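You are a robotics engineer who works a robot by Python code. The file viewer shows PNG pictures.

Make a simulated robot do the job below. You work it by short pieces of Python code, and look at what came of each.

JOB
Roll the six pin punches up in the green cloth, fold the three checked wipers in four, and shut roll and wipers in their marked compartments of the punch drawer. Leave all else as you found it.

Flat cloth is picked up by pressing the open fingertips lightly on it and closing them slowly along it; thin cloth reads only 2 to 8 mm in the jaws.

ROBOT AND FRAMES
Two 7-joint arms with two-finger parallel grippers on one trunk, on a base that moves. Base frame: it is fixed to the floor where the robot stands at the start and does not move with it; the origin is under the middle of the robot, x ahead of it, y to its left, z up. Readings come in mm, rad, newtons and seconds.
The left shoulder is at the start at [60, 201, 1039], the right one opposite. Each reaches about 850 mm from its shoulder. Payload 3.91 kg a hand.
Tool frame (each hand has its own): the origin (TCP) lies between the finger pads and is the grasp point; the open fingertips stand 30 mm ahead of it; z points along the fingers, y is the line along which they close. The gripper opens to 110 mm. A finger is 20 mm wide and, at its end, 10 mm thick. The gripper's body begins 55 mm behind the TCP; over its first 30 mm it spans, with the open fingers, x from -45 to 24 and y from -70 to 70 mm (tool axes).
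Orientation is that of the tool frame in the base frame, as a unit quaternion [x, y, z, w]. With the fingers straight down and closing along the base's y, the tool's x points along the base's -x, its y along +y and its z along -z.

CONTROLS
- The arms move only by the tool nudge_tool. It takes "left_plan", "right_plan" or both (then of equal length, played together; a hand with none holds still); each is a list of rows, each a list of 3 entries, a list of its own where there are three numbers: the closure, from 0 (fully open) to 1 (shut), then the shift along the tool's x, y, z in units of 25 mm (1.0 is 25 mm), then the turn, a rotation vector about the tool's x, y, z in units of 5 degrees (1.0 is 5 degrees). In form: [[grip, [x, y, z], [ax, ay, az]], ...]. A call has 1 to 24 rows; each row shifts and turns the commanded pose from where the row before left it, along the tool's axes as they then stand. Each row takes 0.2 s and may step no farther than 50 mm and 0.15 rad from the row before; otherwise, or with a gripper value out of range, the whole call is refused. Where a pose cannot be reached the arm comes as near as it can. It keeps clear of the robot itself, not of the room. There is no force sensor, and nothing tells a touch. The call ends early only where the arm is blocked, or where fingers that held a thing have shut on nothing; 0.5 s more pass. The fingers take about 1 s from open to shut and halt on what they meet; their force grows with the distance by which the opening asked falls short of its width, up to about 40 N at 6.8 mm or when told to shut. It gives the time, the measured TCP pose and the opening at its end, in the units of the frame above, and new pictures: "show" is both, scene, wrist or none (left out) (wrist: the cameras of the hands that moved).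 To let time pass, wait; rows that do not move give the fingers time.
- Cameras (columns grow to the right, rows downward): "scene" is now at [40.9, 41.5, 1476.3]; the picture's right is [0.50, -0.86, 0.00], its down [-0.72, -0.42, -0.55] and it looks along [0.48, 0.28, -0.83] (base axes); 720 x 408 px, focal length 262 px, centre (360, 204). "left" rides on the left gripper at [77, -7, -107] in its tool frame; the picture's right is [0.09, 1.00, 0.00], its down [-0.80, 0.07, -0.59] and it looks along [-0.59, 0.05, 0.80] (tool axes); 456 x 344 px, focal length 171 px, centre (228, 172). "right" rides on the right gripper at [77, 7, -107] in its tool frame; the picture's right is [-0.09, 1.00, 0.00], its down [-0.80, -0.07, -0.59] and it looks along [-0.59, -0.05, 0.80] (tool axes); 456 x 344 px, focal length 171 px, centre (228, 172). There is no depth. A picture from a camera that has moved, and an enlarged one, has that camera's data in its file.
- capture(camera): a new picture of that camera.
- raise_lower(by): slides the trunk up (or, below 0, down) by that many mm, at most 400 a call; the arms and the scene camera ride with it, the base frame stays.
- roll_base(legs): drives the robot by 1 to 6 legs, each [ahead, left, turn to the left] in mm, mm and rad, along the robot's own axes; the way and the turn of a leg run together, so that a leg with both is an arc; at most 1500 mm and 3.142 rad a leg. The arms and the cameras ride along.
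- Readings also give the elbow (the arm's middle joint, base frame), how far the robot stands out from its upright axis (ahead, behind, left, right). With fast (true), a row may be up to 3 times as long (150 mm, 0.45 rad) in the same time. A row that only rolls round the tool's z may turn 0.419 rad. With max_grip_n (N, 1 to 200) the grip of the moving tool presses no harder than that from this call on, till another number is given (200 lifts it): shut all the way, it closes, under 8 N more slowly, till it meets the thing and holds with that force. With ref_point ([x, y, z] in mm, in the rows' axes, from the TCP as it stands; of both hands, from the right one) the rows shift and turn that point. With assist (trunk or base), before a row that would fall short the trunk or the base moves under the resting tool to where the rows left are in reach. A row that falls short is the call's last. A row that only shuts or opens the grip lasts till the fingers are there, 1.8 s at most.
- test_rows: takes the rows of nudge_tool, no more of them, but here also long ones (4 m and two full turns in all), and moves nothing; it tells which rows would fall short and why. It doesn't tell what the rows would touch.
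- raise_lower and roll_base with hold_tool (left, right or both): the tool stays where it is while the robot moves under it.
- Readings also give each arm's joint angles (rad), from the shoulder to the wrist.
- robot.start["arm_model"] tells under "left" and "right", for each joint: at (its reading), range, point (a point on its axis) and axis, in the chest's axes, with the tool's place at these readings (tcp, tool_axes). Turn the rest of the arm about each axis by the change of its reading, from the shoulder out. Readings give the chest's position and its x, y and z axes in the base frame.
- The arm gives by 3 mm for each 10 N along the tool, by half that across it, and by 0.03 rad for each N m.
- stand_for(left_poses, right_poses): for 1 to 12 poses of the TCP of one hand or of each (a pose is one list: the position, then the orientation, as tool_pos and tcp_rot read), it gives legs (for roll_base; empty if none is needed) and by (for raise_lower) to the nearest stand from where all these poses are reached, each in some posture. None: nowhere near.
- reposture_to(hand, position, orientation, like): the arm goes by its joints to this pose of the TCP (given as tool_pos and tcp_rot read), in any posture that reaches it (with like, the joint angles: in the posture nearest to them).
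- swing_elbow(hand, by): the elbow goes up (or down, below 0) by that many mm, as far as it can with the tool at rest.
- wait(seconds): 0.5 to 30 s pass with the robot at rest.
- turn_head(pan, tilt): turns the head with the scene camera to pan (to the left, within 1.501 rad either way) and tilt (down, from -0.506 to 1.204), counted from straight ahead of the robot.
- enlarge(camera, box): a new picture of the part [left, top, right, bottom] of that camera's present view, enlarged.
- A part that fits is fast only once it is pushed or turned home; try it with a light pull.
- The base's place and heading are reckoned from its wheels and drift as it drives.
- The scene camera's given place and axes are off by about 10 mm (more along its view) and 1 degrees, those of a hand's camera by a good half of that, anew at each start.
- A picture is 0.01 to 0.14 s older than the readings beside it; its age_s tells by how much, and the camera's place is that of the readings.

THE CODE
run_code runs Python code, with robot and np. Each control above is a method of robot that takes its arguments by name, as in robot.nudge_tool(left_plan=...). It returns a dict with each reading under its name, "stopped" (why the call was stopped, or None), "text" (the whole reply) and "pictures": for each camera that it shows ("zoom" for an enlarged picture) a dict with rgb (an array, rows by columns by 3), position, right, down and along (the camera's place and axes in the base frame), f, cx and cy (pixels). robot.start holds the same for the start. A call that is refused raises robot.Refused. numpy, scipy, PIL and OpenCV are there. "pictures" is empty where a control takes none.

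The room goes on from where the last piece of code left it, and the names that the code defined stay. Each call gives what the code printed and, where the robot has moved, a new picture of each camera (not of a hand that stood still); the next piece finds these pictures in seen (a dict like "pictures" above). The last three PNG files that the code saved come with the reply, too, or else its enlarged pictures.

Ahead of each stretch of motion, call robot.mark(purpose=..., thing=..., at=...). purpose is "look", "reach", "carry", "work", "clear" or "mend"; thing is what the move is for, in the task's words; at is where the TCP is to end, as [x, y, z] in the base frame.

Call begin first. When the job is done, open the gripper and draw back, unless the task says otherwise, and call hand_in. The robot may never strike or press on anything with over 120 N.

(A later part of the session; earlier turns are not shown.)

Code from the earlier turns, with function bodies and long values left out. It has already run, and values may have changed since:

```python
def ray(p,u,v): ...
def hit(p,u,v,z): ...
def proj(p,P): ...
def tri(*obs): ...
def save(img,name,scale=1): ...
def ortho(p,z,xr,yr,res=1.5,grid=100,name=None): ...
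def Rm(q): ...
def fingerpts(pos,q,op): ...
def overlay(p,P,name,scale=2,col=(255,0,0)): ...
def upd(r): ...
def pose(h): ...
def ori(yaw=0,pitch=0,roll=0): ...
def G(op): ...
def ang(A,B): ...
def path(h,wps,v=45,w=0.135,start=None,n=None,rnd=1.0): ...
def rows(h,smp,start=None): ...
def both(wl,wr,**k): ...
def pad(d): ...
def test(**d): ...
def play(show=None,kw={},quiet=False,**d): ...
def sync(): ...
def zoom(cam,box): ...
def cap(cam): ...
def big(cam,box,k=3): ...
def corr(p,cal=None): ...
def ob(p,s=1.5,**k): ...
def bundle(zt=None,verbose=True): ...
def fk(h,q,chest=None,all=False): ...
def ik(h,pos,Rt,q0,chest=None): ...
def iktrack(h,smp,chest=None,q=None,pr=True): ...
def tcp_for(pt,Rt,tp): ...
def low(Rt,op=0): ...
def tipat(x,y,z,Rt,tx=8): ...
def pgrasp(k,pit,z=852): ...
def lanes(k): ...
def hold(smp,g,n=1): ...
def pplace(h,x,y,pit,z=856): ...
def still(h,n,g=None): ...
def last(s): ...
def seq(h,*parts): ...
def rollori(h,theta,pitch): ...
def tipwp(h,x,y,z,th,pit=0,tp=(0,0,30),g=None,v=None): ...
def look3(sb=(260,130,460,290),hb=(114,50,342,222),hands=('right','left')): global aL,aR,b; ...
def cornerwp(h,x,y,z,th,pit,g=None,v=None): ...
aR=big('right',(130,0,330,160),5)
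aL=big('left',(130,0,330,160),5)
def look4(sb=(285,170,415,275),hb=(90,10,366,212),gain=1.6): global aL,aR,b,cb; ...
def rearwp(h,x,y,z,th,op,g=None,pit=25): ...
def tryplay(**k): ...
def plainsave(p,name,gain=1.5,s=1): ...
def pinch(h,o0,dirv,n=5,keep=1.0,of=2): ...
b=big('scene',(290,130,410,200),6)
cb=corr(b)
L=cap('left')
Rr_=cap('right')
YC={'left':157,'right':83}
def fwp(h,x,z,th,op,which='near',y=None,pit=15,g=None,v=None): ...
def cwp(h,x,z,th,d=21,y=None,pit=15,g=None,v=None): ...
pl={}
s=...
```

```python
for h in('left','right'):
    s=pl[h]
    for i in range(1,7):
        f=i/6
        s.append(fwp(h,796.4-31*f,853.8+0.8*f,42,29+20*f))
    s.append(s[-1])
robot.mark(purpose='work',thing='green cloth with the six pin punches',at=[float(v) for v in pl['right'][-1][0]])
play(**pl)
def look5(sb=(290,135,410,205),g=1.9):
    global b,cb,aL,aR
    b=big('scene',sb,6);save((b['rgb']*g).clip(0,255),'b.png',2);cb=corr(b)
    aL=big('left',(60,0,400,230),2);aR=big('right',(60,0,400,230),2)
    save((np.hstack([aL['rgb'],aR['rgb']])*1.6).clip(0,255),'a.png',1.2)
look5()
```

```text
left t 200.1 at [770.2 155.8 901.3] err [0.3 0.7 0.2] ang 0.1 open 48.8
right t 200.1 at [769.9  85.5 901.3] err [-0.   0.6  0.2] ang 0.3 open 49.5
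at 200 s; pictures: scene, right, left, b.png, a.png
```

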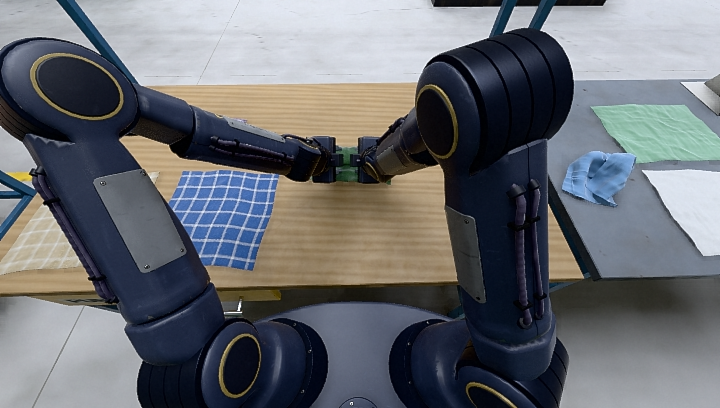

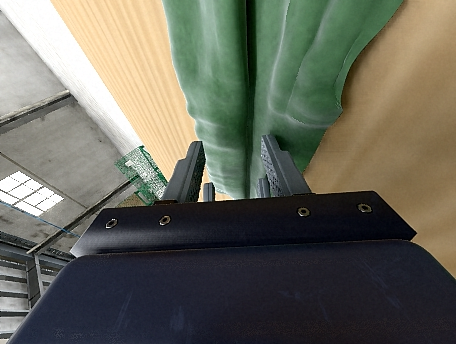

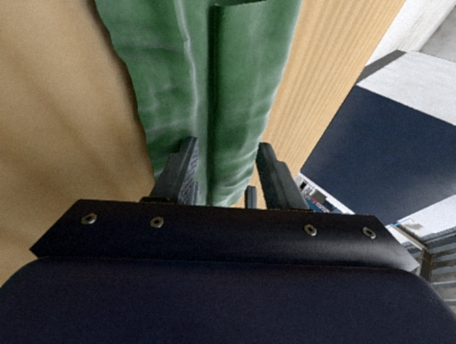

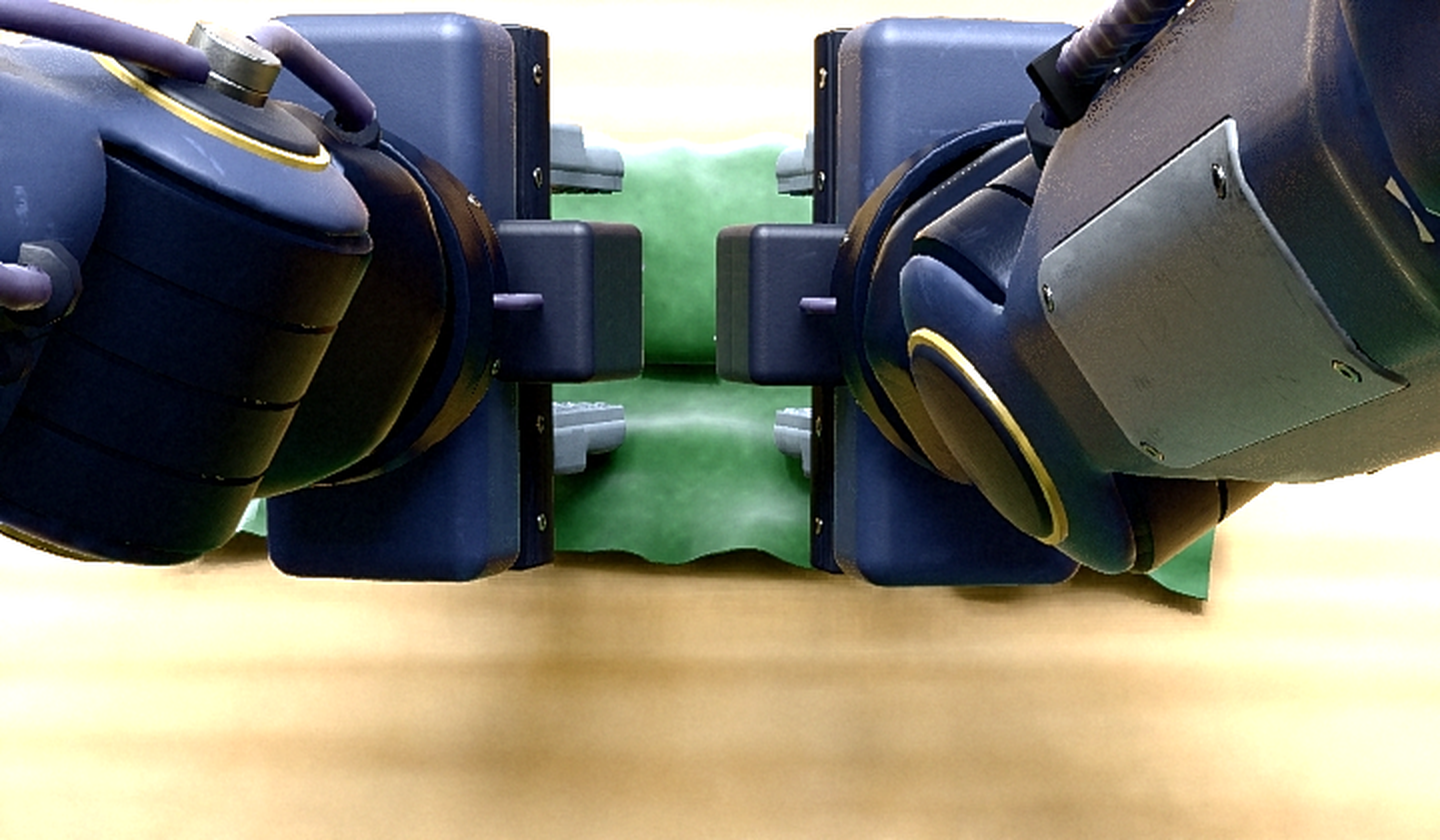

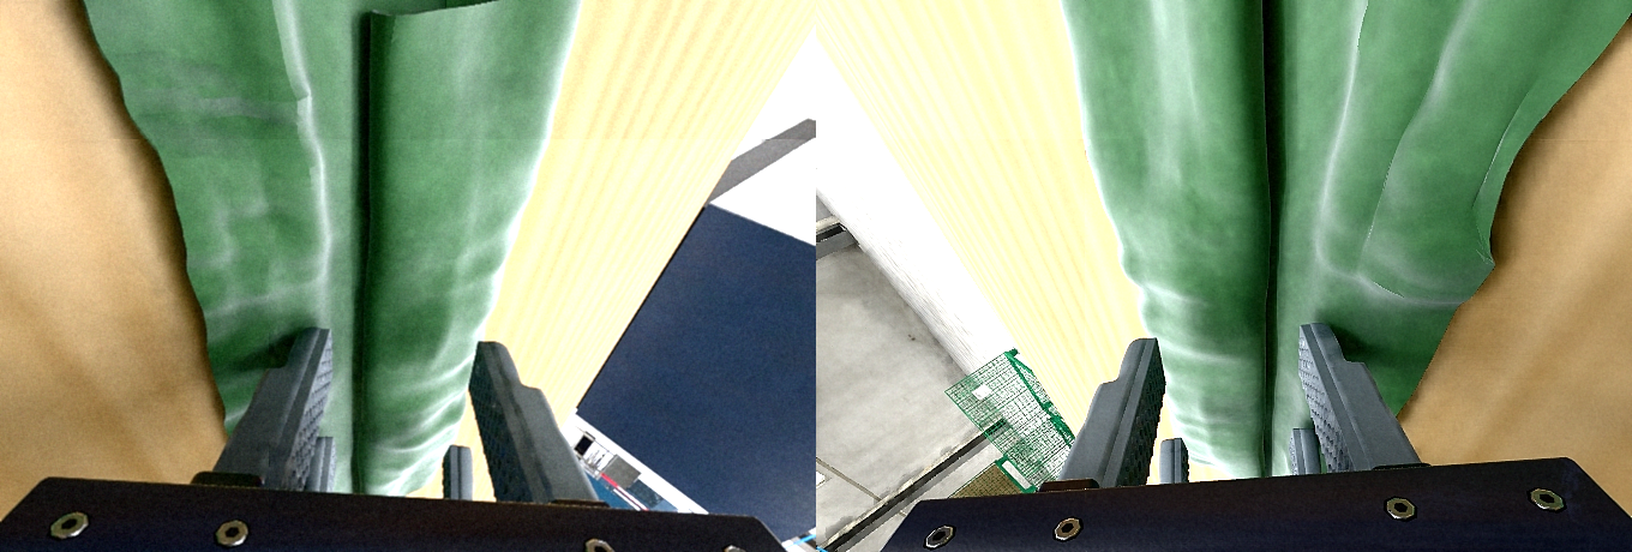

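```python
for nm,(u,v),z in (('front',(680,365),856),('back',(680,148),868),('tail',(680,560),852),('tailR',(1205,598),852),('ridge',(680,422),856)):
    print(nm,hit(cb,u/2,v/2,z))
cL=corr(aL);cR=corr(aR)
print(cL['position'],cR['position'],cb['position'])
def at_y(p,u,v,y):
    o,d=ray(p,u,v);return o+d*(y-o[1])/d[1], np.degrees(np.arctan2(d[2],d[0]))
for u,v in ((365,300),(495,300),(520,220),(368,150),(545,150)):
    print('L',u,v,[hit(cL,u/1.2,v/1.2,z) for z in(855,865,875)])
for u,v in ((1266,300),(1138,300),(1105,220),(1266,150)):
    print('R',u,v,[hit(cR,(u-816)/1.2,v/1.2,z) for z in(855,865,875)])
for z in (855,865,875): print(hit(cb,340,74,z),hit(cb,340,182,z))
```

```text
front [789.  126.5 856. ]
back [849.8 128.1 868. ]
tail [732.5 124.9 852. ]
tailR [722.5   1.5 852. ]
ridge [771.1 126.  856. ]
[714.5 249.1 954.6] [712.8 -11.5 961.5] [ 284.6   88.2 1445. ]
L 365 300 [array([792.6, 158.3, 855. ]), array([784.7, 167.4, 865. ]), array([776.9, 176.5, 875. ])]
L 495 300 [array([879.5, 123.3, 855. ]), array([862.9, 135.9, 865. ]), array([846.4, 148.5, 875. ])]
L 520 220 [array([879.9, 165.8, 855. ]), array([863.3, 174.2, 865. ]), array([846.7, 182.5, 875. ])]
L 368 150 [array([792.8, 206.9, 855. ]), array([784.9, 211.1, 865. ]), array([777.1, 215.4, 875. ])]
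L 545 150 [array([882.4, 193.4, 855. ]), array([865.5, 199. , 865. ]), array([848.7, 204.6, 875. ])]
R 1266 300 [array([792.4,  86.6, 855. ]), array([784.9,  77.3, 865. ]), array([777.5,  68.1, 875. ])]
R 1138 300 [array([880. , 121.8, 855. ]), array([864.3, 109.3, 865. ]), array([848.6,  96.8, 875. ])]
R 1105 220 [array([887.6,  79. , 855. ]), array([871.2,  70.5, 865. ]), array([854.8,  62. , 875. ])]
R 1266 150 [array([792. ,  34.7, 855. ]), array([784.5,  30.4, 865. ]), array([777.1,  26.1, 875. ])]
[862.6 129.  855. ] [790.2 126.6 855. ]
[852.8 128.3 865. ] [781.6 126.  865. ]
[843.  127.6 875. ] [773.  125.3 875. ]
at 200 s; pictures: none, as the robot has not moved
```

```python
YC={'left':147,'right':93};PIT=20
def swing(h,x,z,t0,t1,n,g,d=21,x1=None,z1=None,dmid=0):
    out=[]
    for i in range(1,n+1):
        f=i/n
        out.append(cwp(h,x+((x1 or x)-x)*f,z+((z1 or z)-z)*f,t0+(t1-t0)*f,d=d-dmid*np.sin(np.pi*f),pit=PIT,g=g))
    return out
pl={}
for h in('left','right'):
    y0=157 if h=='left' else 83
    s=[]
    for f,x,z,th,op in ((.2,768,857,36,62),(.45,771,858,29,72),(.7,774,858,22,75),(.9,775,857,15,75),(1,775,855,8,75),(1,775,853,2,75),(1,775,851.9,0,75)):
        s.append(fwp(h,x,z,th,op,y=y0+(YC[h]-y0)*f,pit=15+5*f))
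    for op in (66,57,48,39,30):
        s.append(fwp(h,775,851.9,0,op,pit=PIT))
    s.append(fwp(h,775,851.9,0,28,pit=PIT,g=1.0))
    s.append(s[-1])
    pl[h]=s
test(**pl)
t2={}
for h in pl:
    t2[h]=[pl[h][-1]]+[cwp(h,799,890,0,pit=PIT,g=1)]+swing(h,799,895,0,48,5,1,x1=690,z1=903)+swing(h,690,903,48,-48,8,1)+swing(h,690,903,-48,48,8,1)
    iktrack(h,pl[h]+t2[h])
test(**t2)
t3=dict(left=t2['left'][:7]+[t2['left'][6]]*8+swing('left',690,903,48,-48,8,1),right=t2['right'][:23])
test(**t3)
```

```text
14 rows; every row is in reach
left q [0.7, 1.13, 1.18, 2.31, -2.4, 1.03, 0.14] err 0.1 margin 0.16 elbow [ 519.7  521.7 1107.5]
right q [-0.82, 0.75, -0.4, 2.23, 0.11, -0.52, -1.37] err 0.0 margin 0.29 elbow [ 443.2  -41.7 1329. ]
23 rows; every row is in reach
23 rows; every row is in reach
at 200 s; pictures: scene
```

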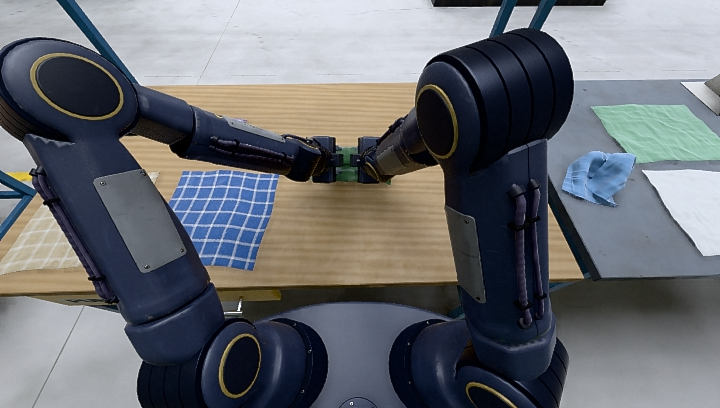

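```python
robot.mark(purpose='reach',thing='green cloth with the six pin punches',at=[float(v) for v in pl['right'][-1][0]])
play(**pl)
look5()
```

```text
left t 204.1 at [799.1 148.5 883.5] err [ 0.1  0.6 -0. ] ang 0.2 open 27.5
right t 204.1 at [798.9  92.8 883.3] err [-0.1  0.7 -0.2] ang 0.3 open 27.2
at 204 s; pictures: scene, right, left, b.png, a.png
```

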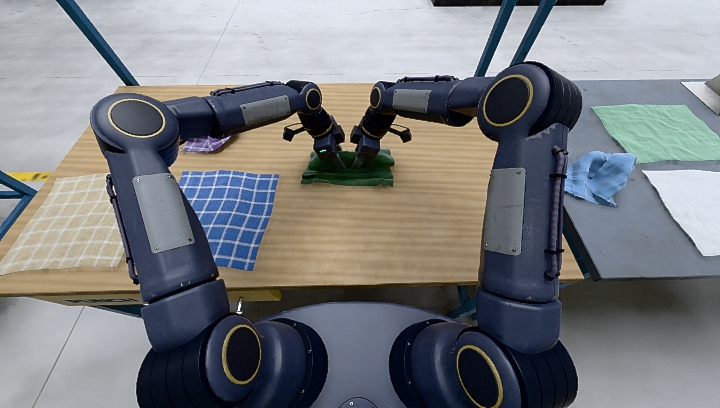

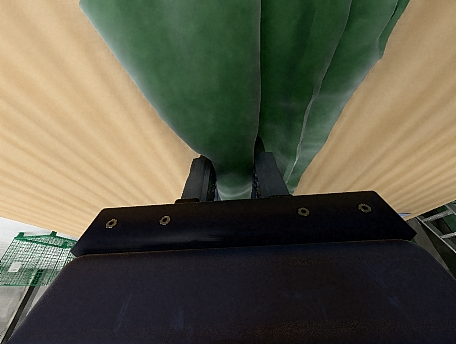

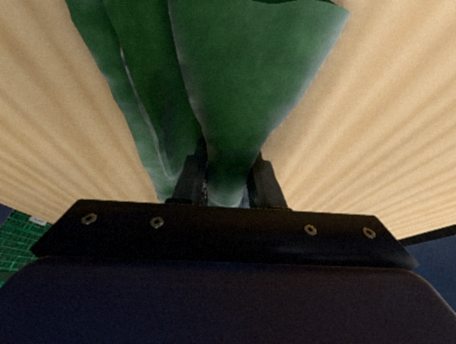

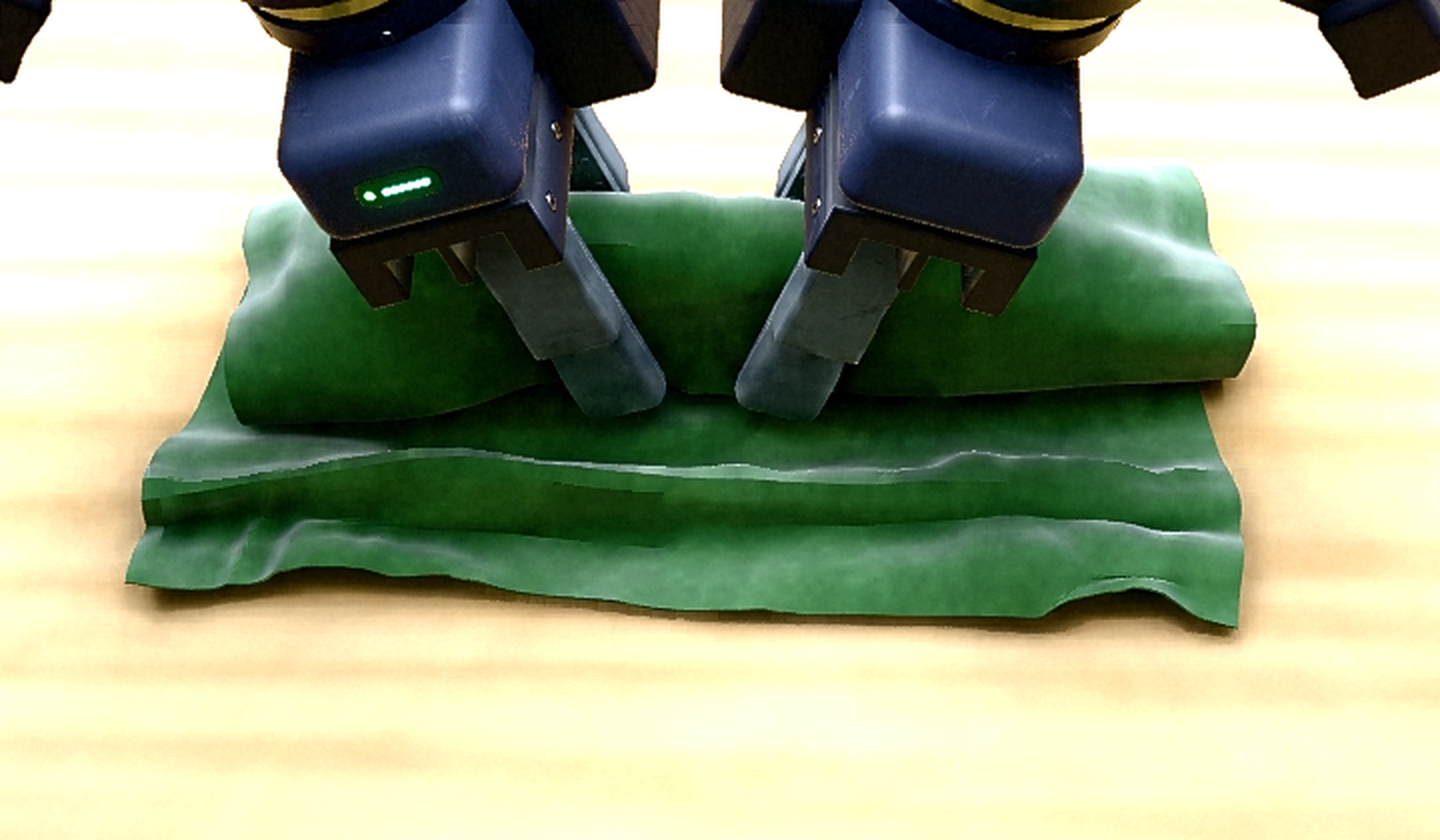

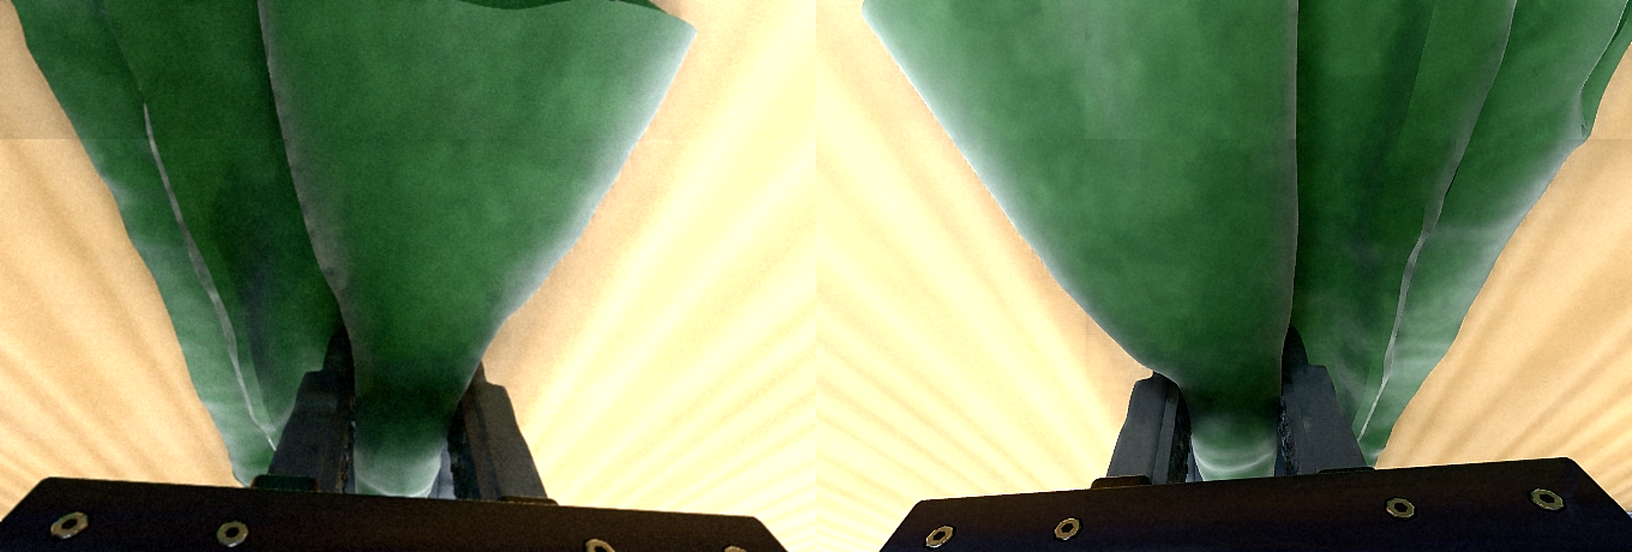

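```python
pl={}
for h in('left','right'):
    pl[h]=[cwp(h,x,z,th,pit=PIT,g=1.0) for x,z,th in ((799,882,0),(798,902,5),(795,925,12),(785,942,19),(765,946,26),(740,936,33),(715,920,40),(697,908,45),(690,903,48))]
robot.mark(purpose='work',thing='green cloth with the six pin punches',at=[float(v) for v in pl['right'][-1][0]])
play(**pl)
look5((280,135,420,225))
```

```text
left t 206.7 at [682. 149. 910.] err [-0.1  1.1 -0.1] ang 0.2 open 15.0
right t 206.7 at [682.4  92.4 909.7] err [ 0.3  0.3 -0.4] ang 0.5 open 15.0
at 207 s; pictures: scene, right, left, b.png, a.png
```

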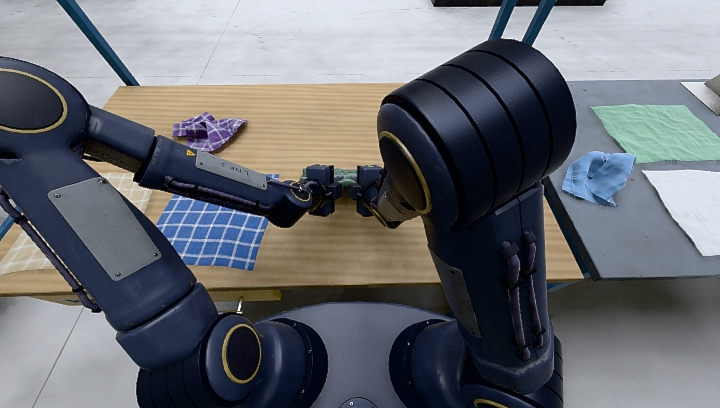

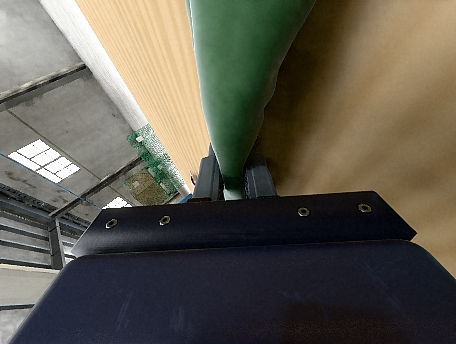

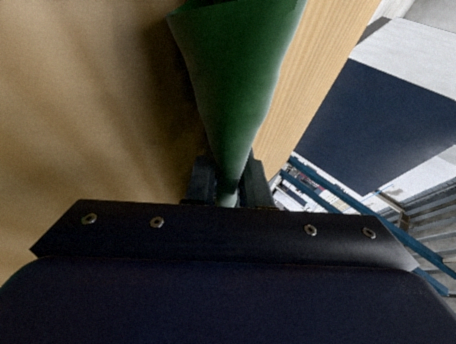

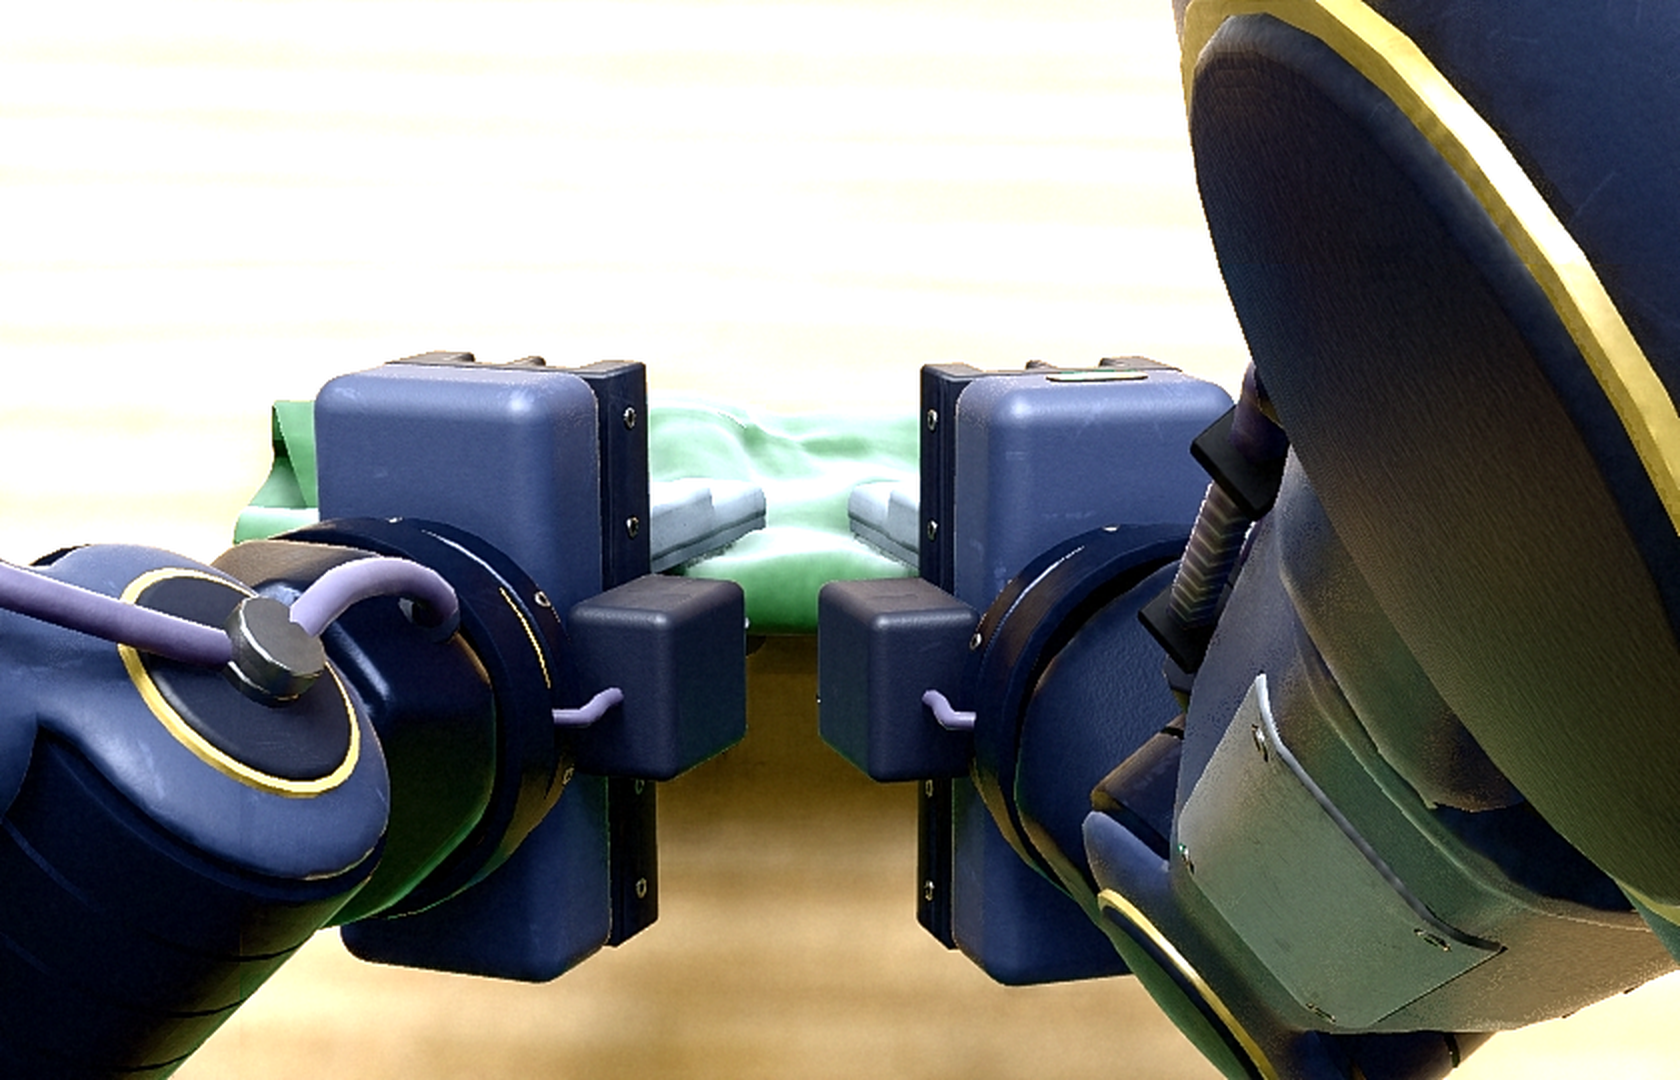

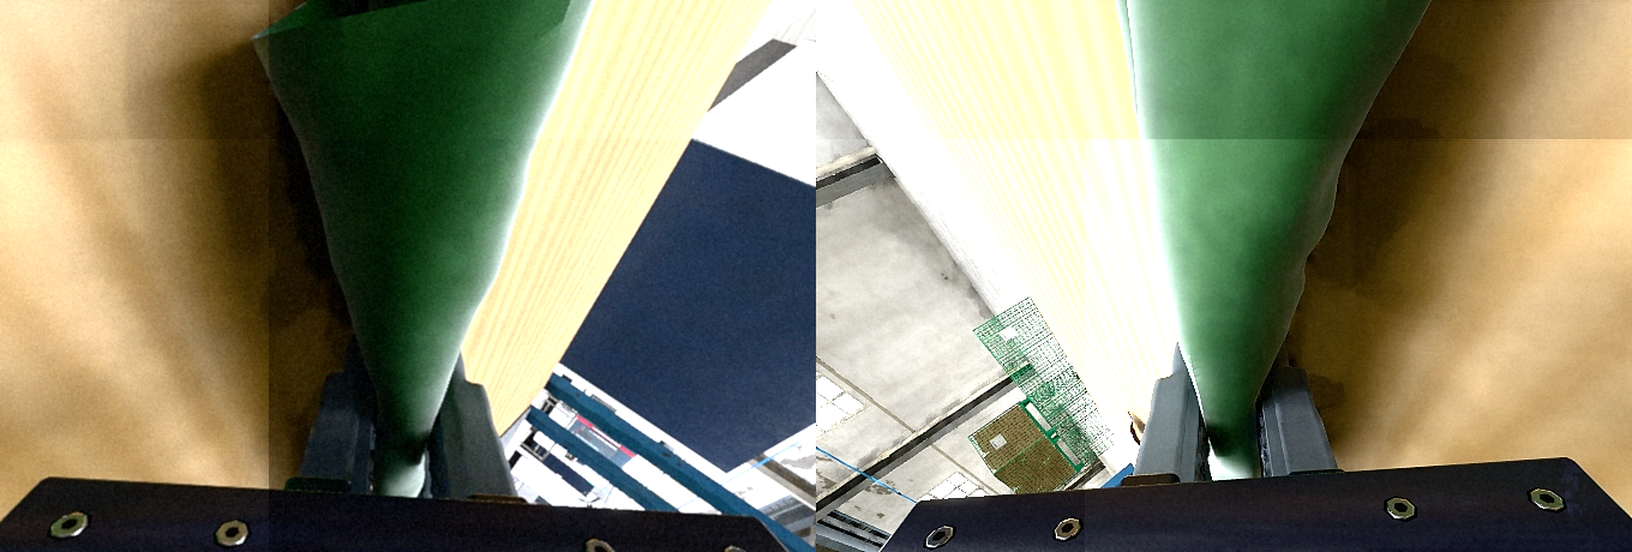

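```python
aL=big('left',(140,0,340,215),4);aR=big('right',(140,0,340,215),4)
def gam(im,g=0.6,k=1.1): return (255*k*(im/255.)**g).clip(0,255)
save(gam(np.hstack([aL['rgb'],aR['rgb']])),'a.png')
b=big('scene',(290,150,410,215),6);save(gam(b['rgb'],0.8,1.0),'b.png',2);cb=corr(b)
```

```text
at 207 s; pictures: a.png, b.png
```

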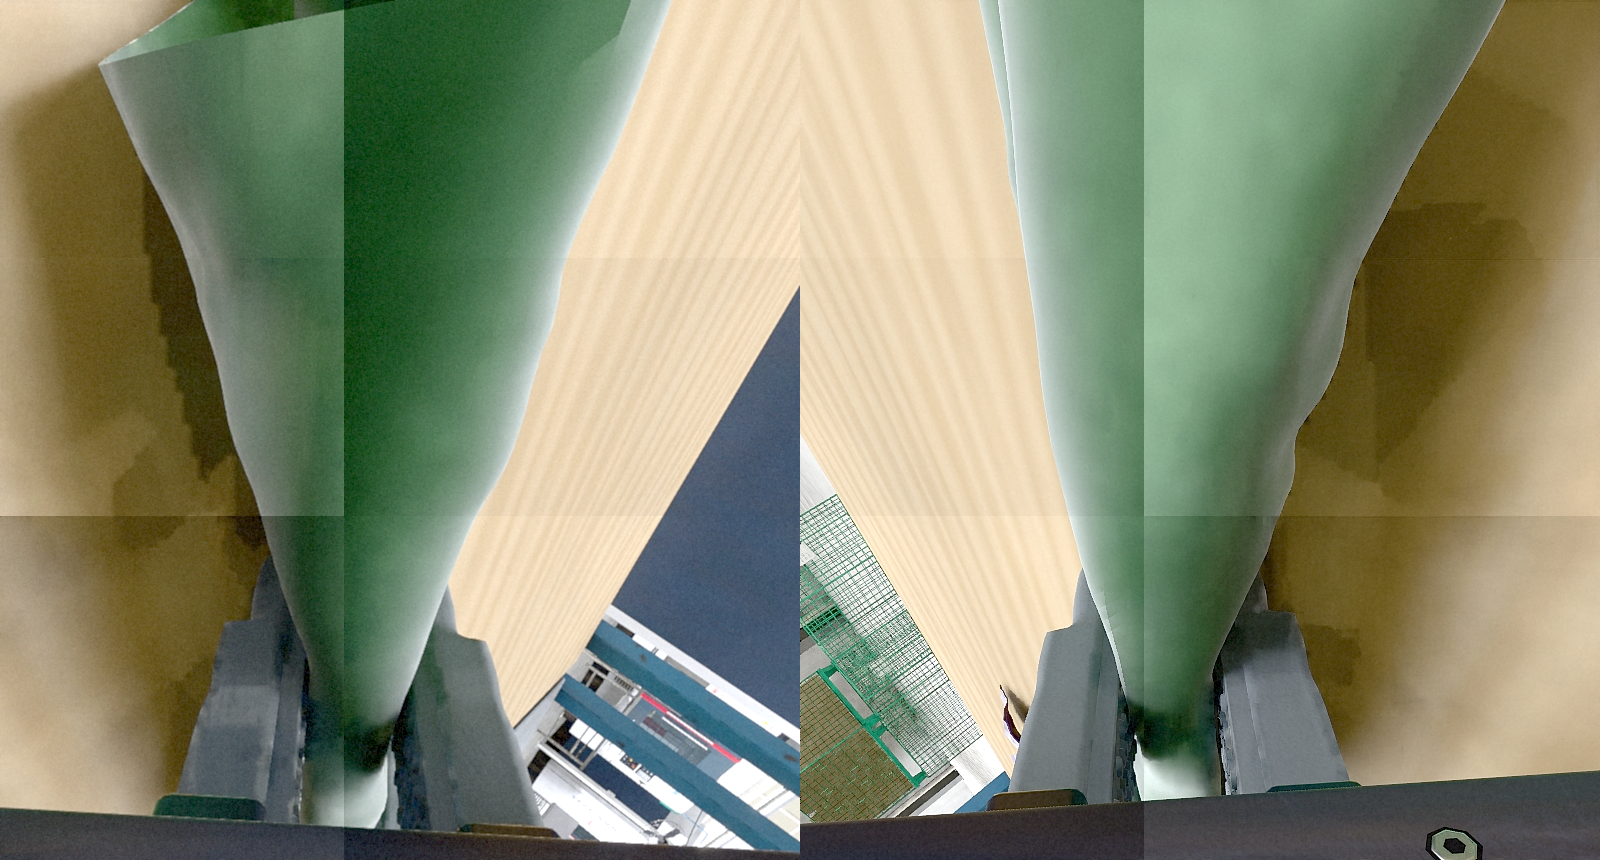

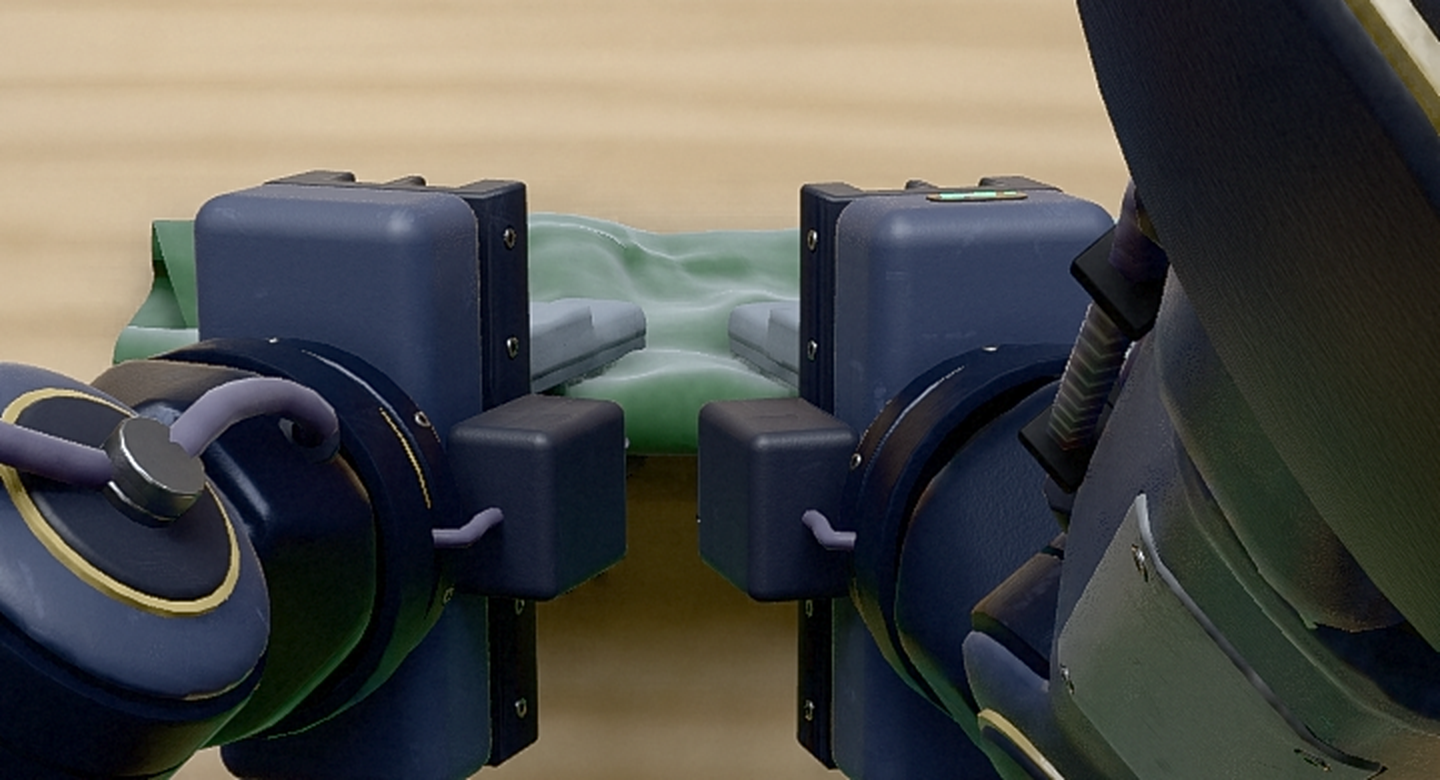

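```python
cL=corr(aL);cR=corr(aR)
def toolhit(p,h,u,v,ax,val):
    o,d=ray(p,u,v);P,Rt=pose(h);o=Rt.T@(o-P);d=Rt.T@d
    return o+d*(val-o[ax])/d[ax]
for v in (560,620,680,720,750,800):
    print(v,'L',toolhit(cL,'left',350,v,0,10),'R',toolhit(cR,'right',1170-800,v,0,10))
print('left end tip',[at_y(cL,100,65,y)[0] for y in (235,245)], [at_y(cL,625,30,y)[0] for y in (235,245)])
for u,v in ((660,232),(660,455),(660,350),(660,310),(155,222),(115,362)):
    print(u,v,[hit(cb,u/2,v/2,z) for z in (852,870,890,910)])
for u,v in ((200,300),(240,460),(560,300),(500,480)):
    o,d=ray(cL,u,v);print('L',u,v,o,np.degrees(np.arctan2(d[2],d[0])),[at_y(cL,u,v,y)[0] for y in (180,200)])
for u,v in ((1345,340),(1295,470),(1040,340),(1060,470)):
    o,d=ray(cR,u-800,v);print('R',u,v,o,np.degrees(np.arctan2(d[2],d[0])),[at_y(cR,u-800,v,y)[0] for y in (60,40)])
```

```text
560 L [10.  -0.4 30.8] R [10.  -0.2 23.2]
620 L [10.  -0.4  6.4] R [10.  -0.7 -0.5]
680 L [ 10.   -0.4 -11.9] R [ 10.   -1.1 -18.5]
720 L [ 10.   -0.4 -21.8] R [ 10.   -1.3 -28.3]
750 L [ 10.   -0.5 -28.3] R [ 10.   -1.5 -34.8]
800 L [ 10.   -0.5 -37.7] R [ 10.   -1.7 -44.2]
left end tip [array([656.1, 235. , 905.5]), array([635.4, 245. , 938.8])] [array([696.7, 235. , 917.1]), array([646.6, 245. , 942. ])]
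660 232 [array([777.8, 131.3, 852. ]), array([762.8, 130. , 870. ]), array([746.2, 128.5, 890. ]), array([729.6, 127.1, 910. ])]
660 455 [array([711. , 128.9, 852. ]), array([698. , 127.7, 870. ]), array([683.7, 126.3, 890. ]), array([669.3, 125. , 910. ])]
660 350 [array([741.6, 130. , 852. ]), array([727.8, 128.7, 870. ]), array([712.4, 127.3, 890. ]), array([697. , 125.9, 910. ])]
660 310 [array([753.7, 130.4, 852. ]), array([739.4, 129.2, 870. ]), array([723.6, 127.7, 890. ]), array([707.8, 126.3, 910. ])]
155 222 [array([779.7, 254.6, 852. ]), array([764.7, 249.5, 870. ]), array([748. , 243.9, 890. ]), array([731.3, 238.3, 910. ])]
115 362 [array([736.9, 258.8, 852. ]), array([723.1, 253.7, 870. ]), array([707.9, 247.9, 890. ]), array([692.6, 242.2, 910. ])]
L 200 300 [627.6 248.8 951.4] -53.5072471016937 [array([708.9, 180. , 841.6]), array([685.2, 200. , 873.5])]
L 240 460 [627.6 248.8 951.4] -51.11739901223476 [array([683.5, 180. , 882.1]), array([667.2, 200. , 902.3])]
L 560 300 [627.6 248.8 951.4] -25.123767891627622 [array([767.9, 180. , 885.6]), array([727.1, 200. , 904.7])]
L 500 480 [627.6 248.8 951.4] -25.244316560794477 [array([711.3, 180. , 911.9]), array([687. , 200. , 923.4])]
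R 1345 340 [625.6 -11.2 958. ] -57.23751698076556 [array([693.1,  60. , 853.1]), array([674.1,  40. , 882.6])]
R 1295 470 [625.6 -11.2 958. ] -54.199986497753244 [array([677.3,  60. , 886.4]), array([662.7,  40. , 906.5])]
R 1040 340 [625.6 -11.2 958. ] -31.666246131543204 [array([739.6,  60. , 887.7]), array([707.6,  40. , 907.4])]
R 1060 470 [625.6 -11.2 958. ] -30.65533841786963 [array([706.3,  60. , 910.2]), array([683.6,  40. , 923.6])]
at 207 s; pictures: none, as the robot has not moved
```

```python
pl={}
for h in('left','right'):
    s=[cornerwp(h,x,YC[h],z,th,PIT,g=1.0) for x,z,th in ((698,897,45),(676,918,38),(645,940,31),(614,954,25),(598,952,21),(600,935,20),(613,915,20),(632,897,20),(650,883,22),(659,874,24),(658,870,27))]
    pl[h]=s
test(**pl)
for h in pl: iktrack(h,pl[h])
robot.mark(purpose='carry',thing='green cloth with the six pin punches',at=[float(v) for v in pl['right'][-1][0]])
play(**pl)
look5((280,160,420,240))
```

```text
11 rows; every row is in reach
left q [0.3, 0.63, 0.68, 2.25, -1.79, 0.44, 0.16] err 0.1 margin 0.33 elbow [ 474.8  436.8 1276.8]
right q [-0.75, 0.65, -0.32, 2.17, -0.1, -0.06, -1.1] err 0.0 margin 0.43 elbow [ 435.9  -77.1 1340. ]
left t 210.0 at [643.8 148.5 898.9] err [0.2 0.6 0.7] ang 0.2 open 15.0
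right t 210.0 at [643.8  92.1 898.4] err [ 0.2 -0.   0.2] ang 0.3 open 15.0
at 210 s; pictures: scene, right, left, b.png, a.png
```

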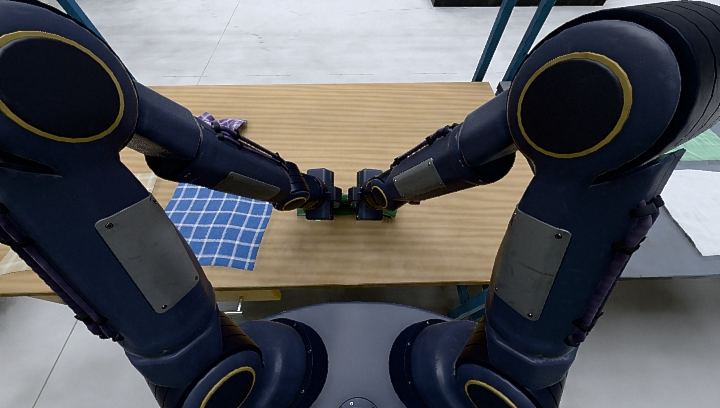

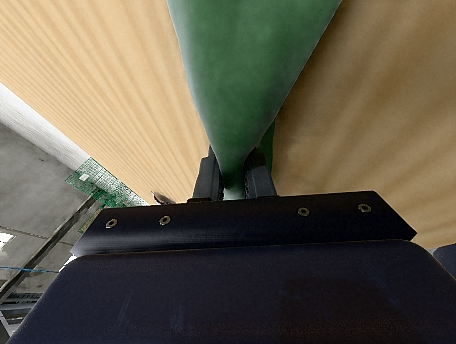

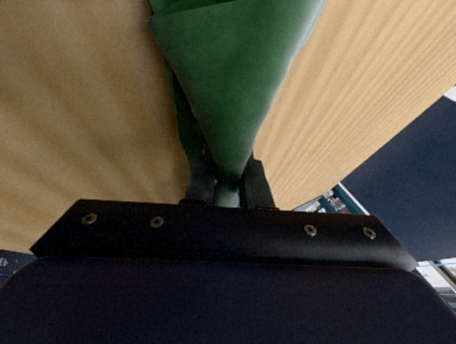

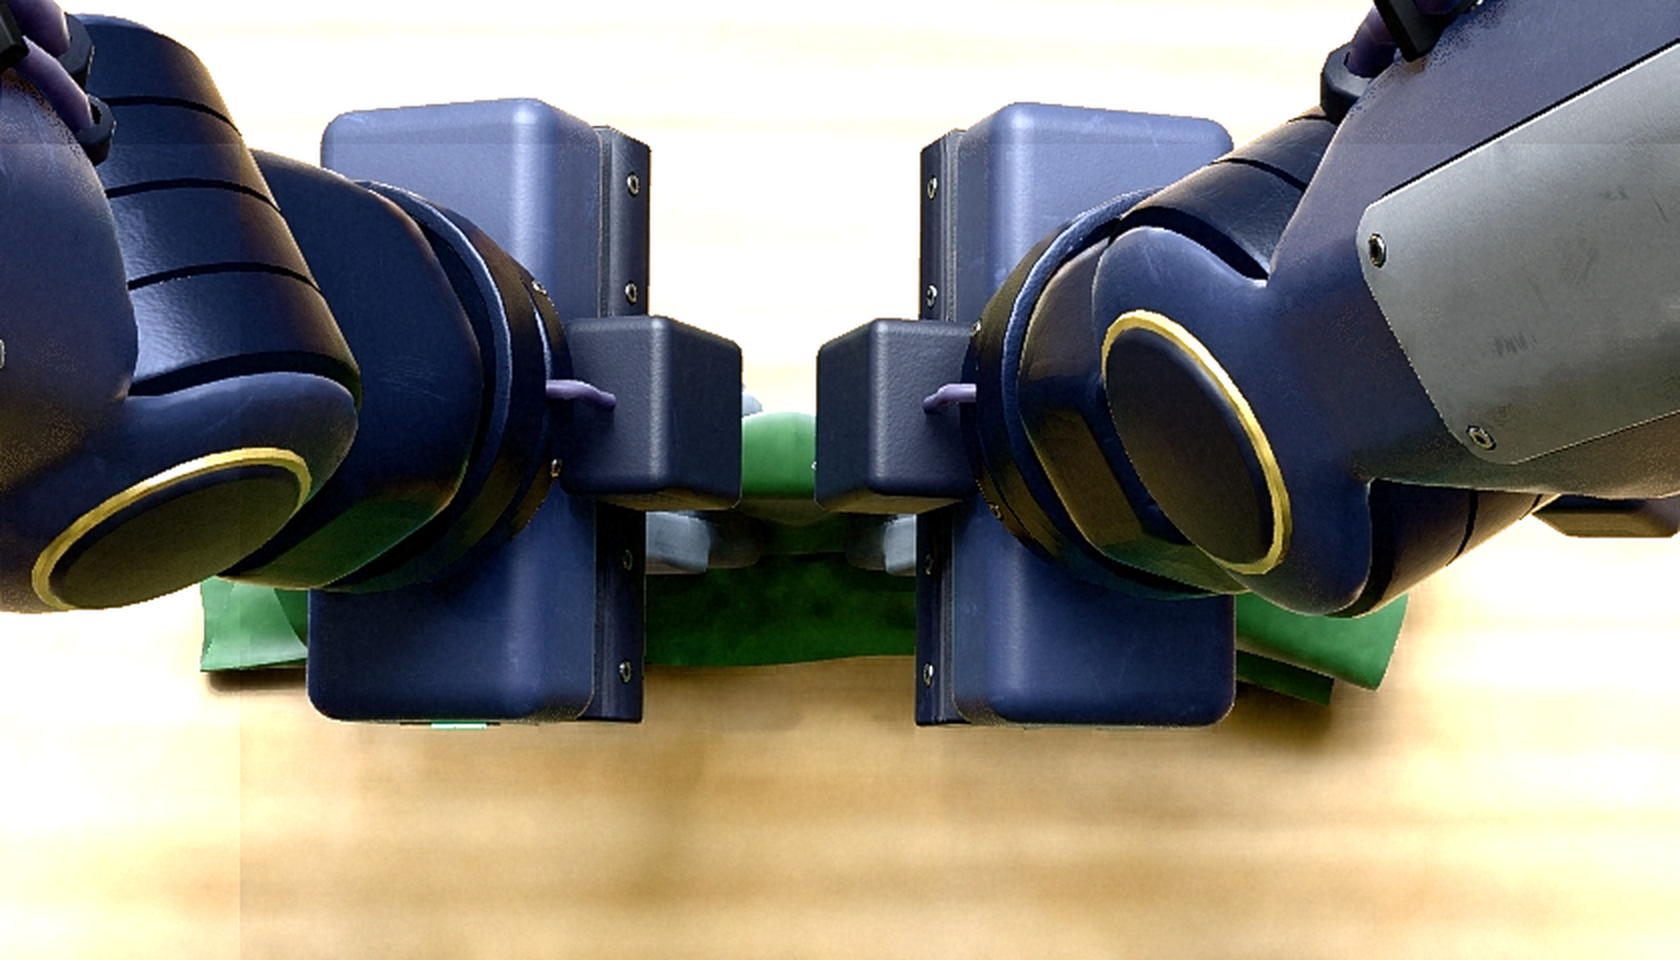

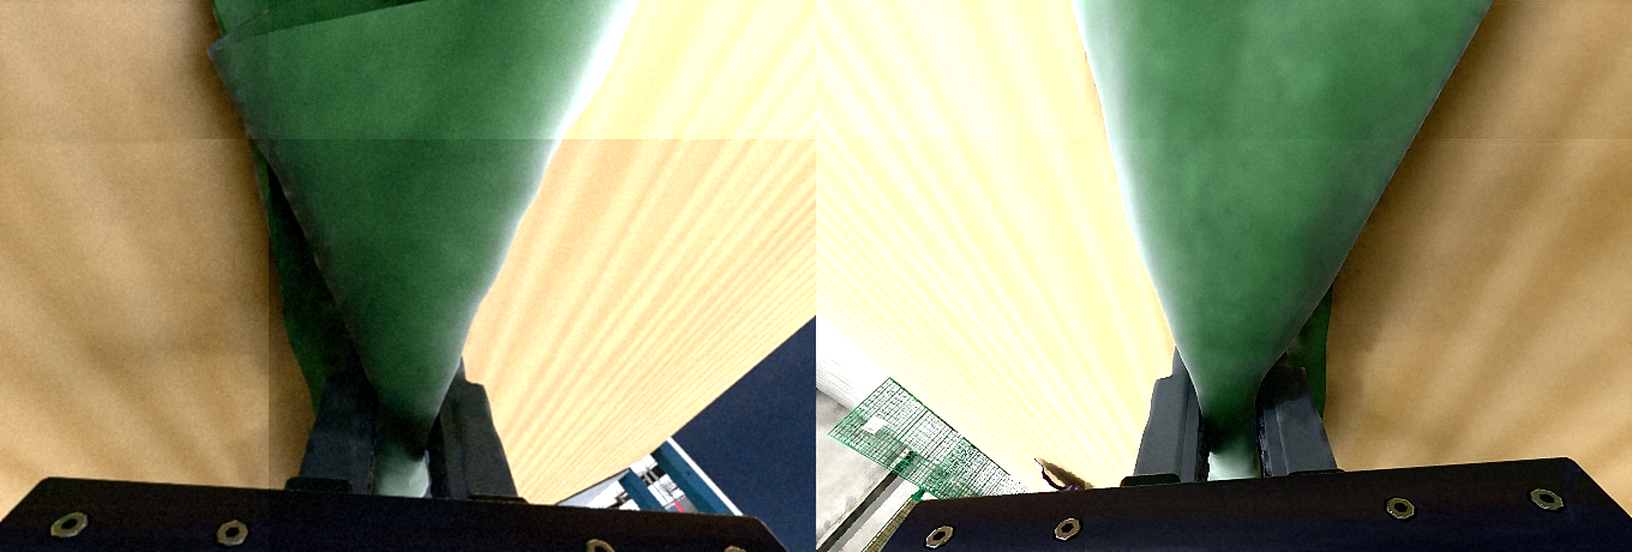

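```python
print([hit(cb,u/2,v/2,852) for u,v in ((780,660),(205,668),(1330,703))])
pl={}
for h in('left','right'):
    # far fingertip stays, near finger retreats
    pl[h]=[cornerwp(h,x,YC[h],z,th,PIT,g=G(op)) for x,z,th,op in ((655,869,29,18),(649,869,30,26),(642,870,30,36),(635,873,28,46),(630,879,24,56),(629,888,19,60),(632,897,13,60),(638,903,7,60))]
robot.mark(purpose='work',thing='green cloth with the six pin punches',at=[float(v) for v in pl['right'][-1][0]])
play(**pl)
look5((280,160,420,240))
```

```text
[array([623.8, 125.4, 852. ]), array([620.9, 250.2, 852. ]), array([614.1,   6.2, 852. ])]
left t 212.2 at [634.5 148.1 934.1] err [ 0.4  0.2 -0.3] ang 0.4 open 60.0
right t 212.2 at [634.2  92.5 934.3] err [ 0.1  0.4 -0.1] ang 0.2 open 60.2
at 212 s; pictures: scene, right, left, b.png, a.png
```

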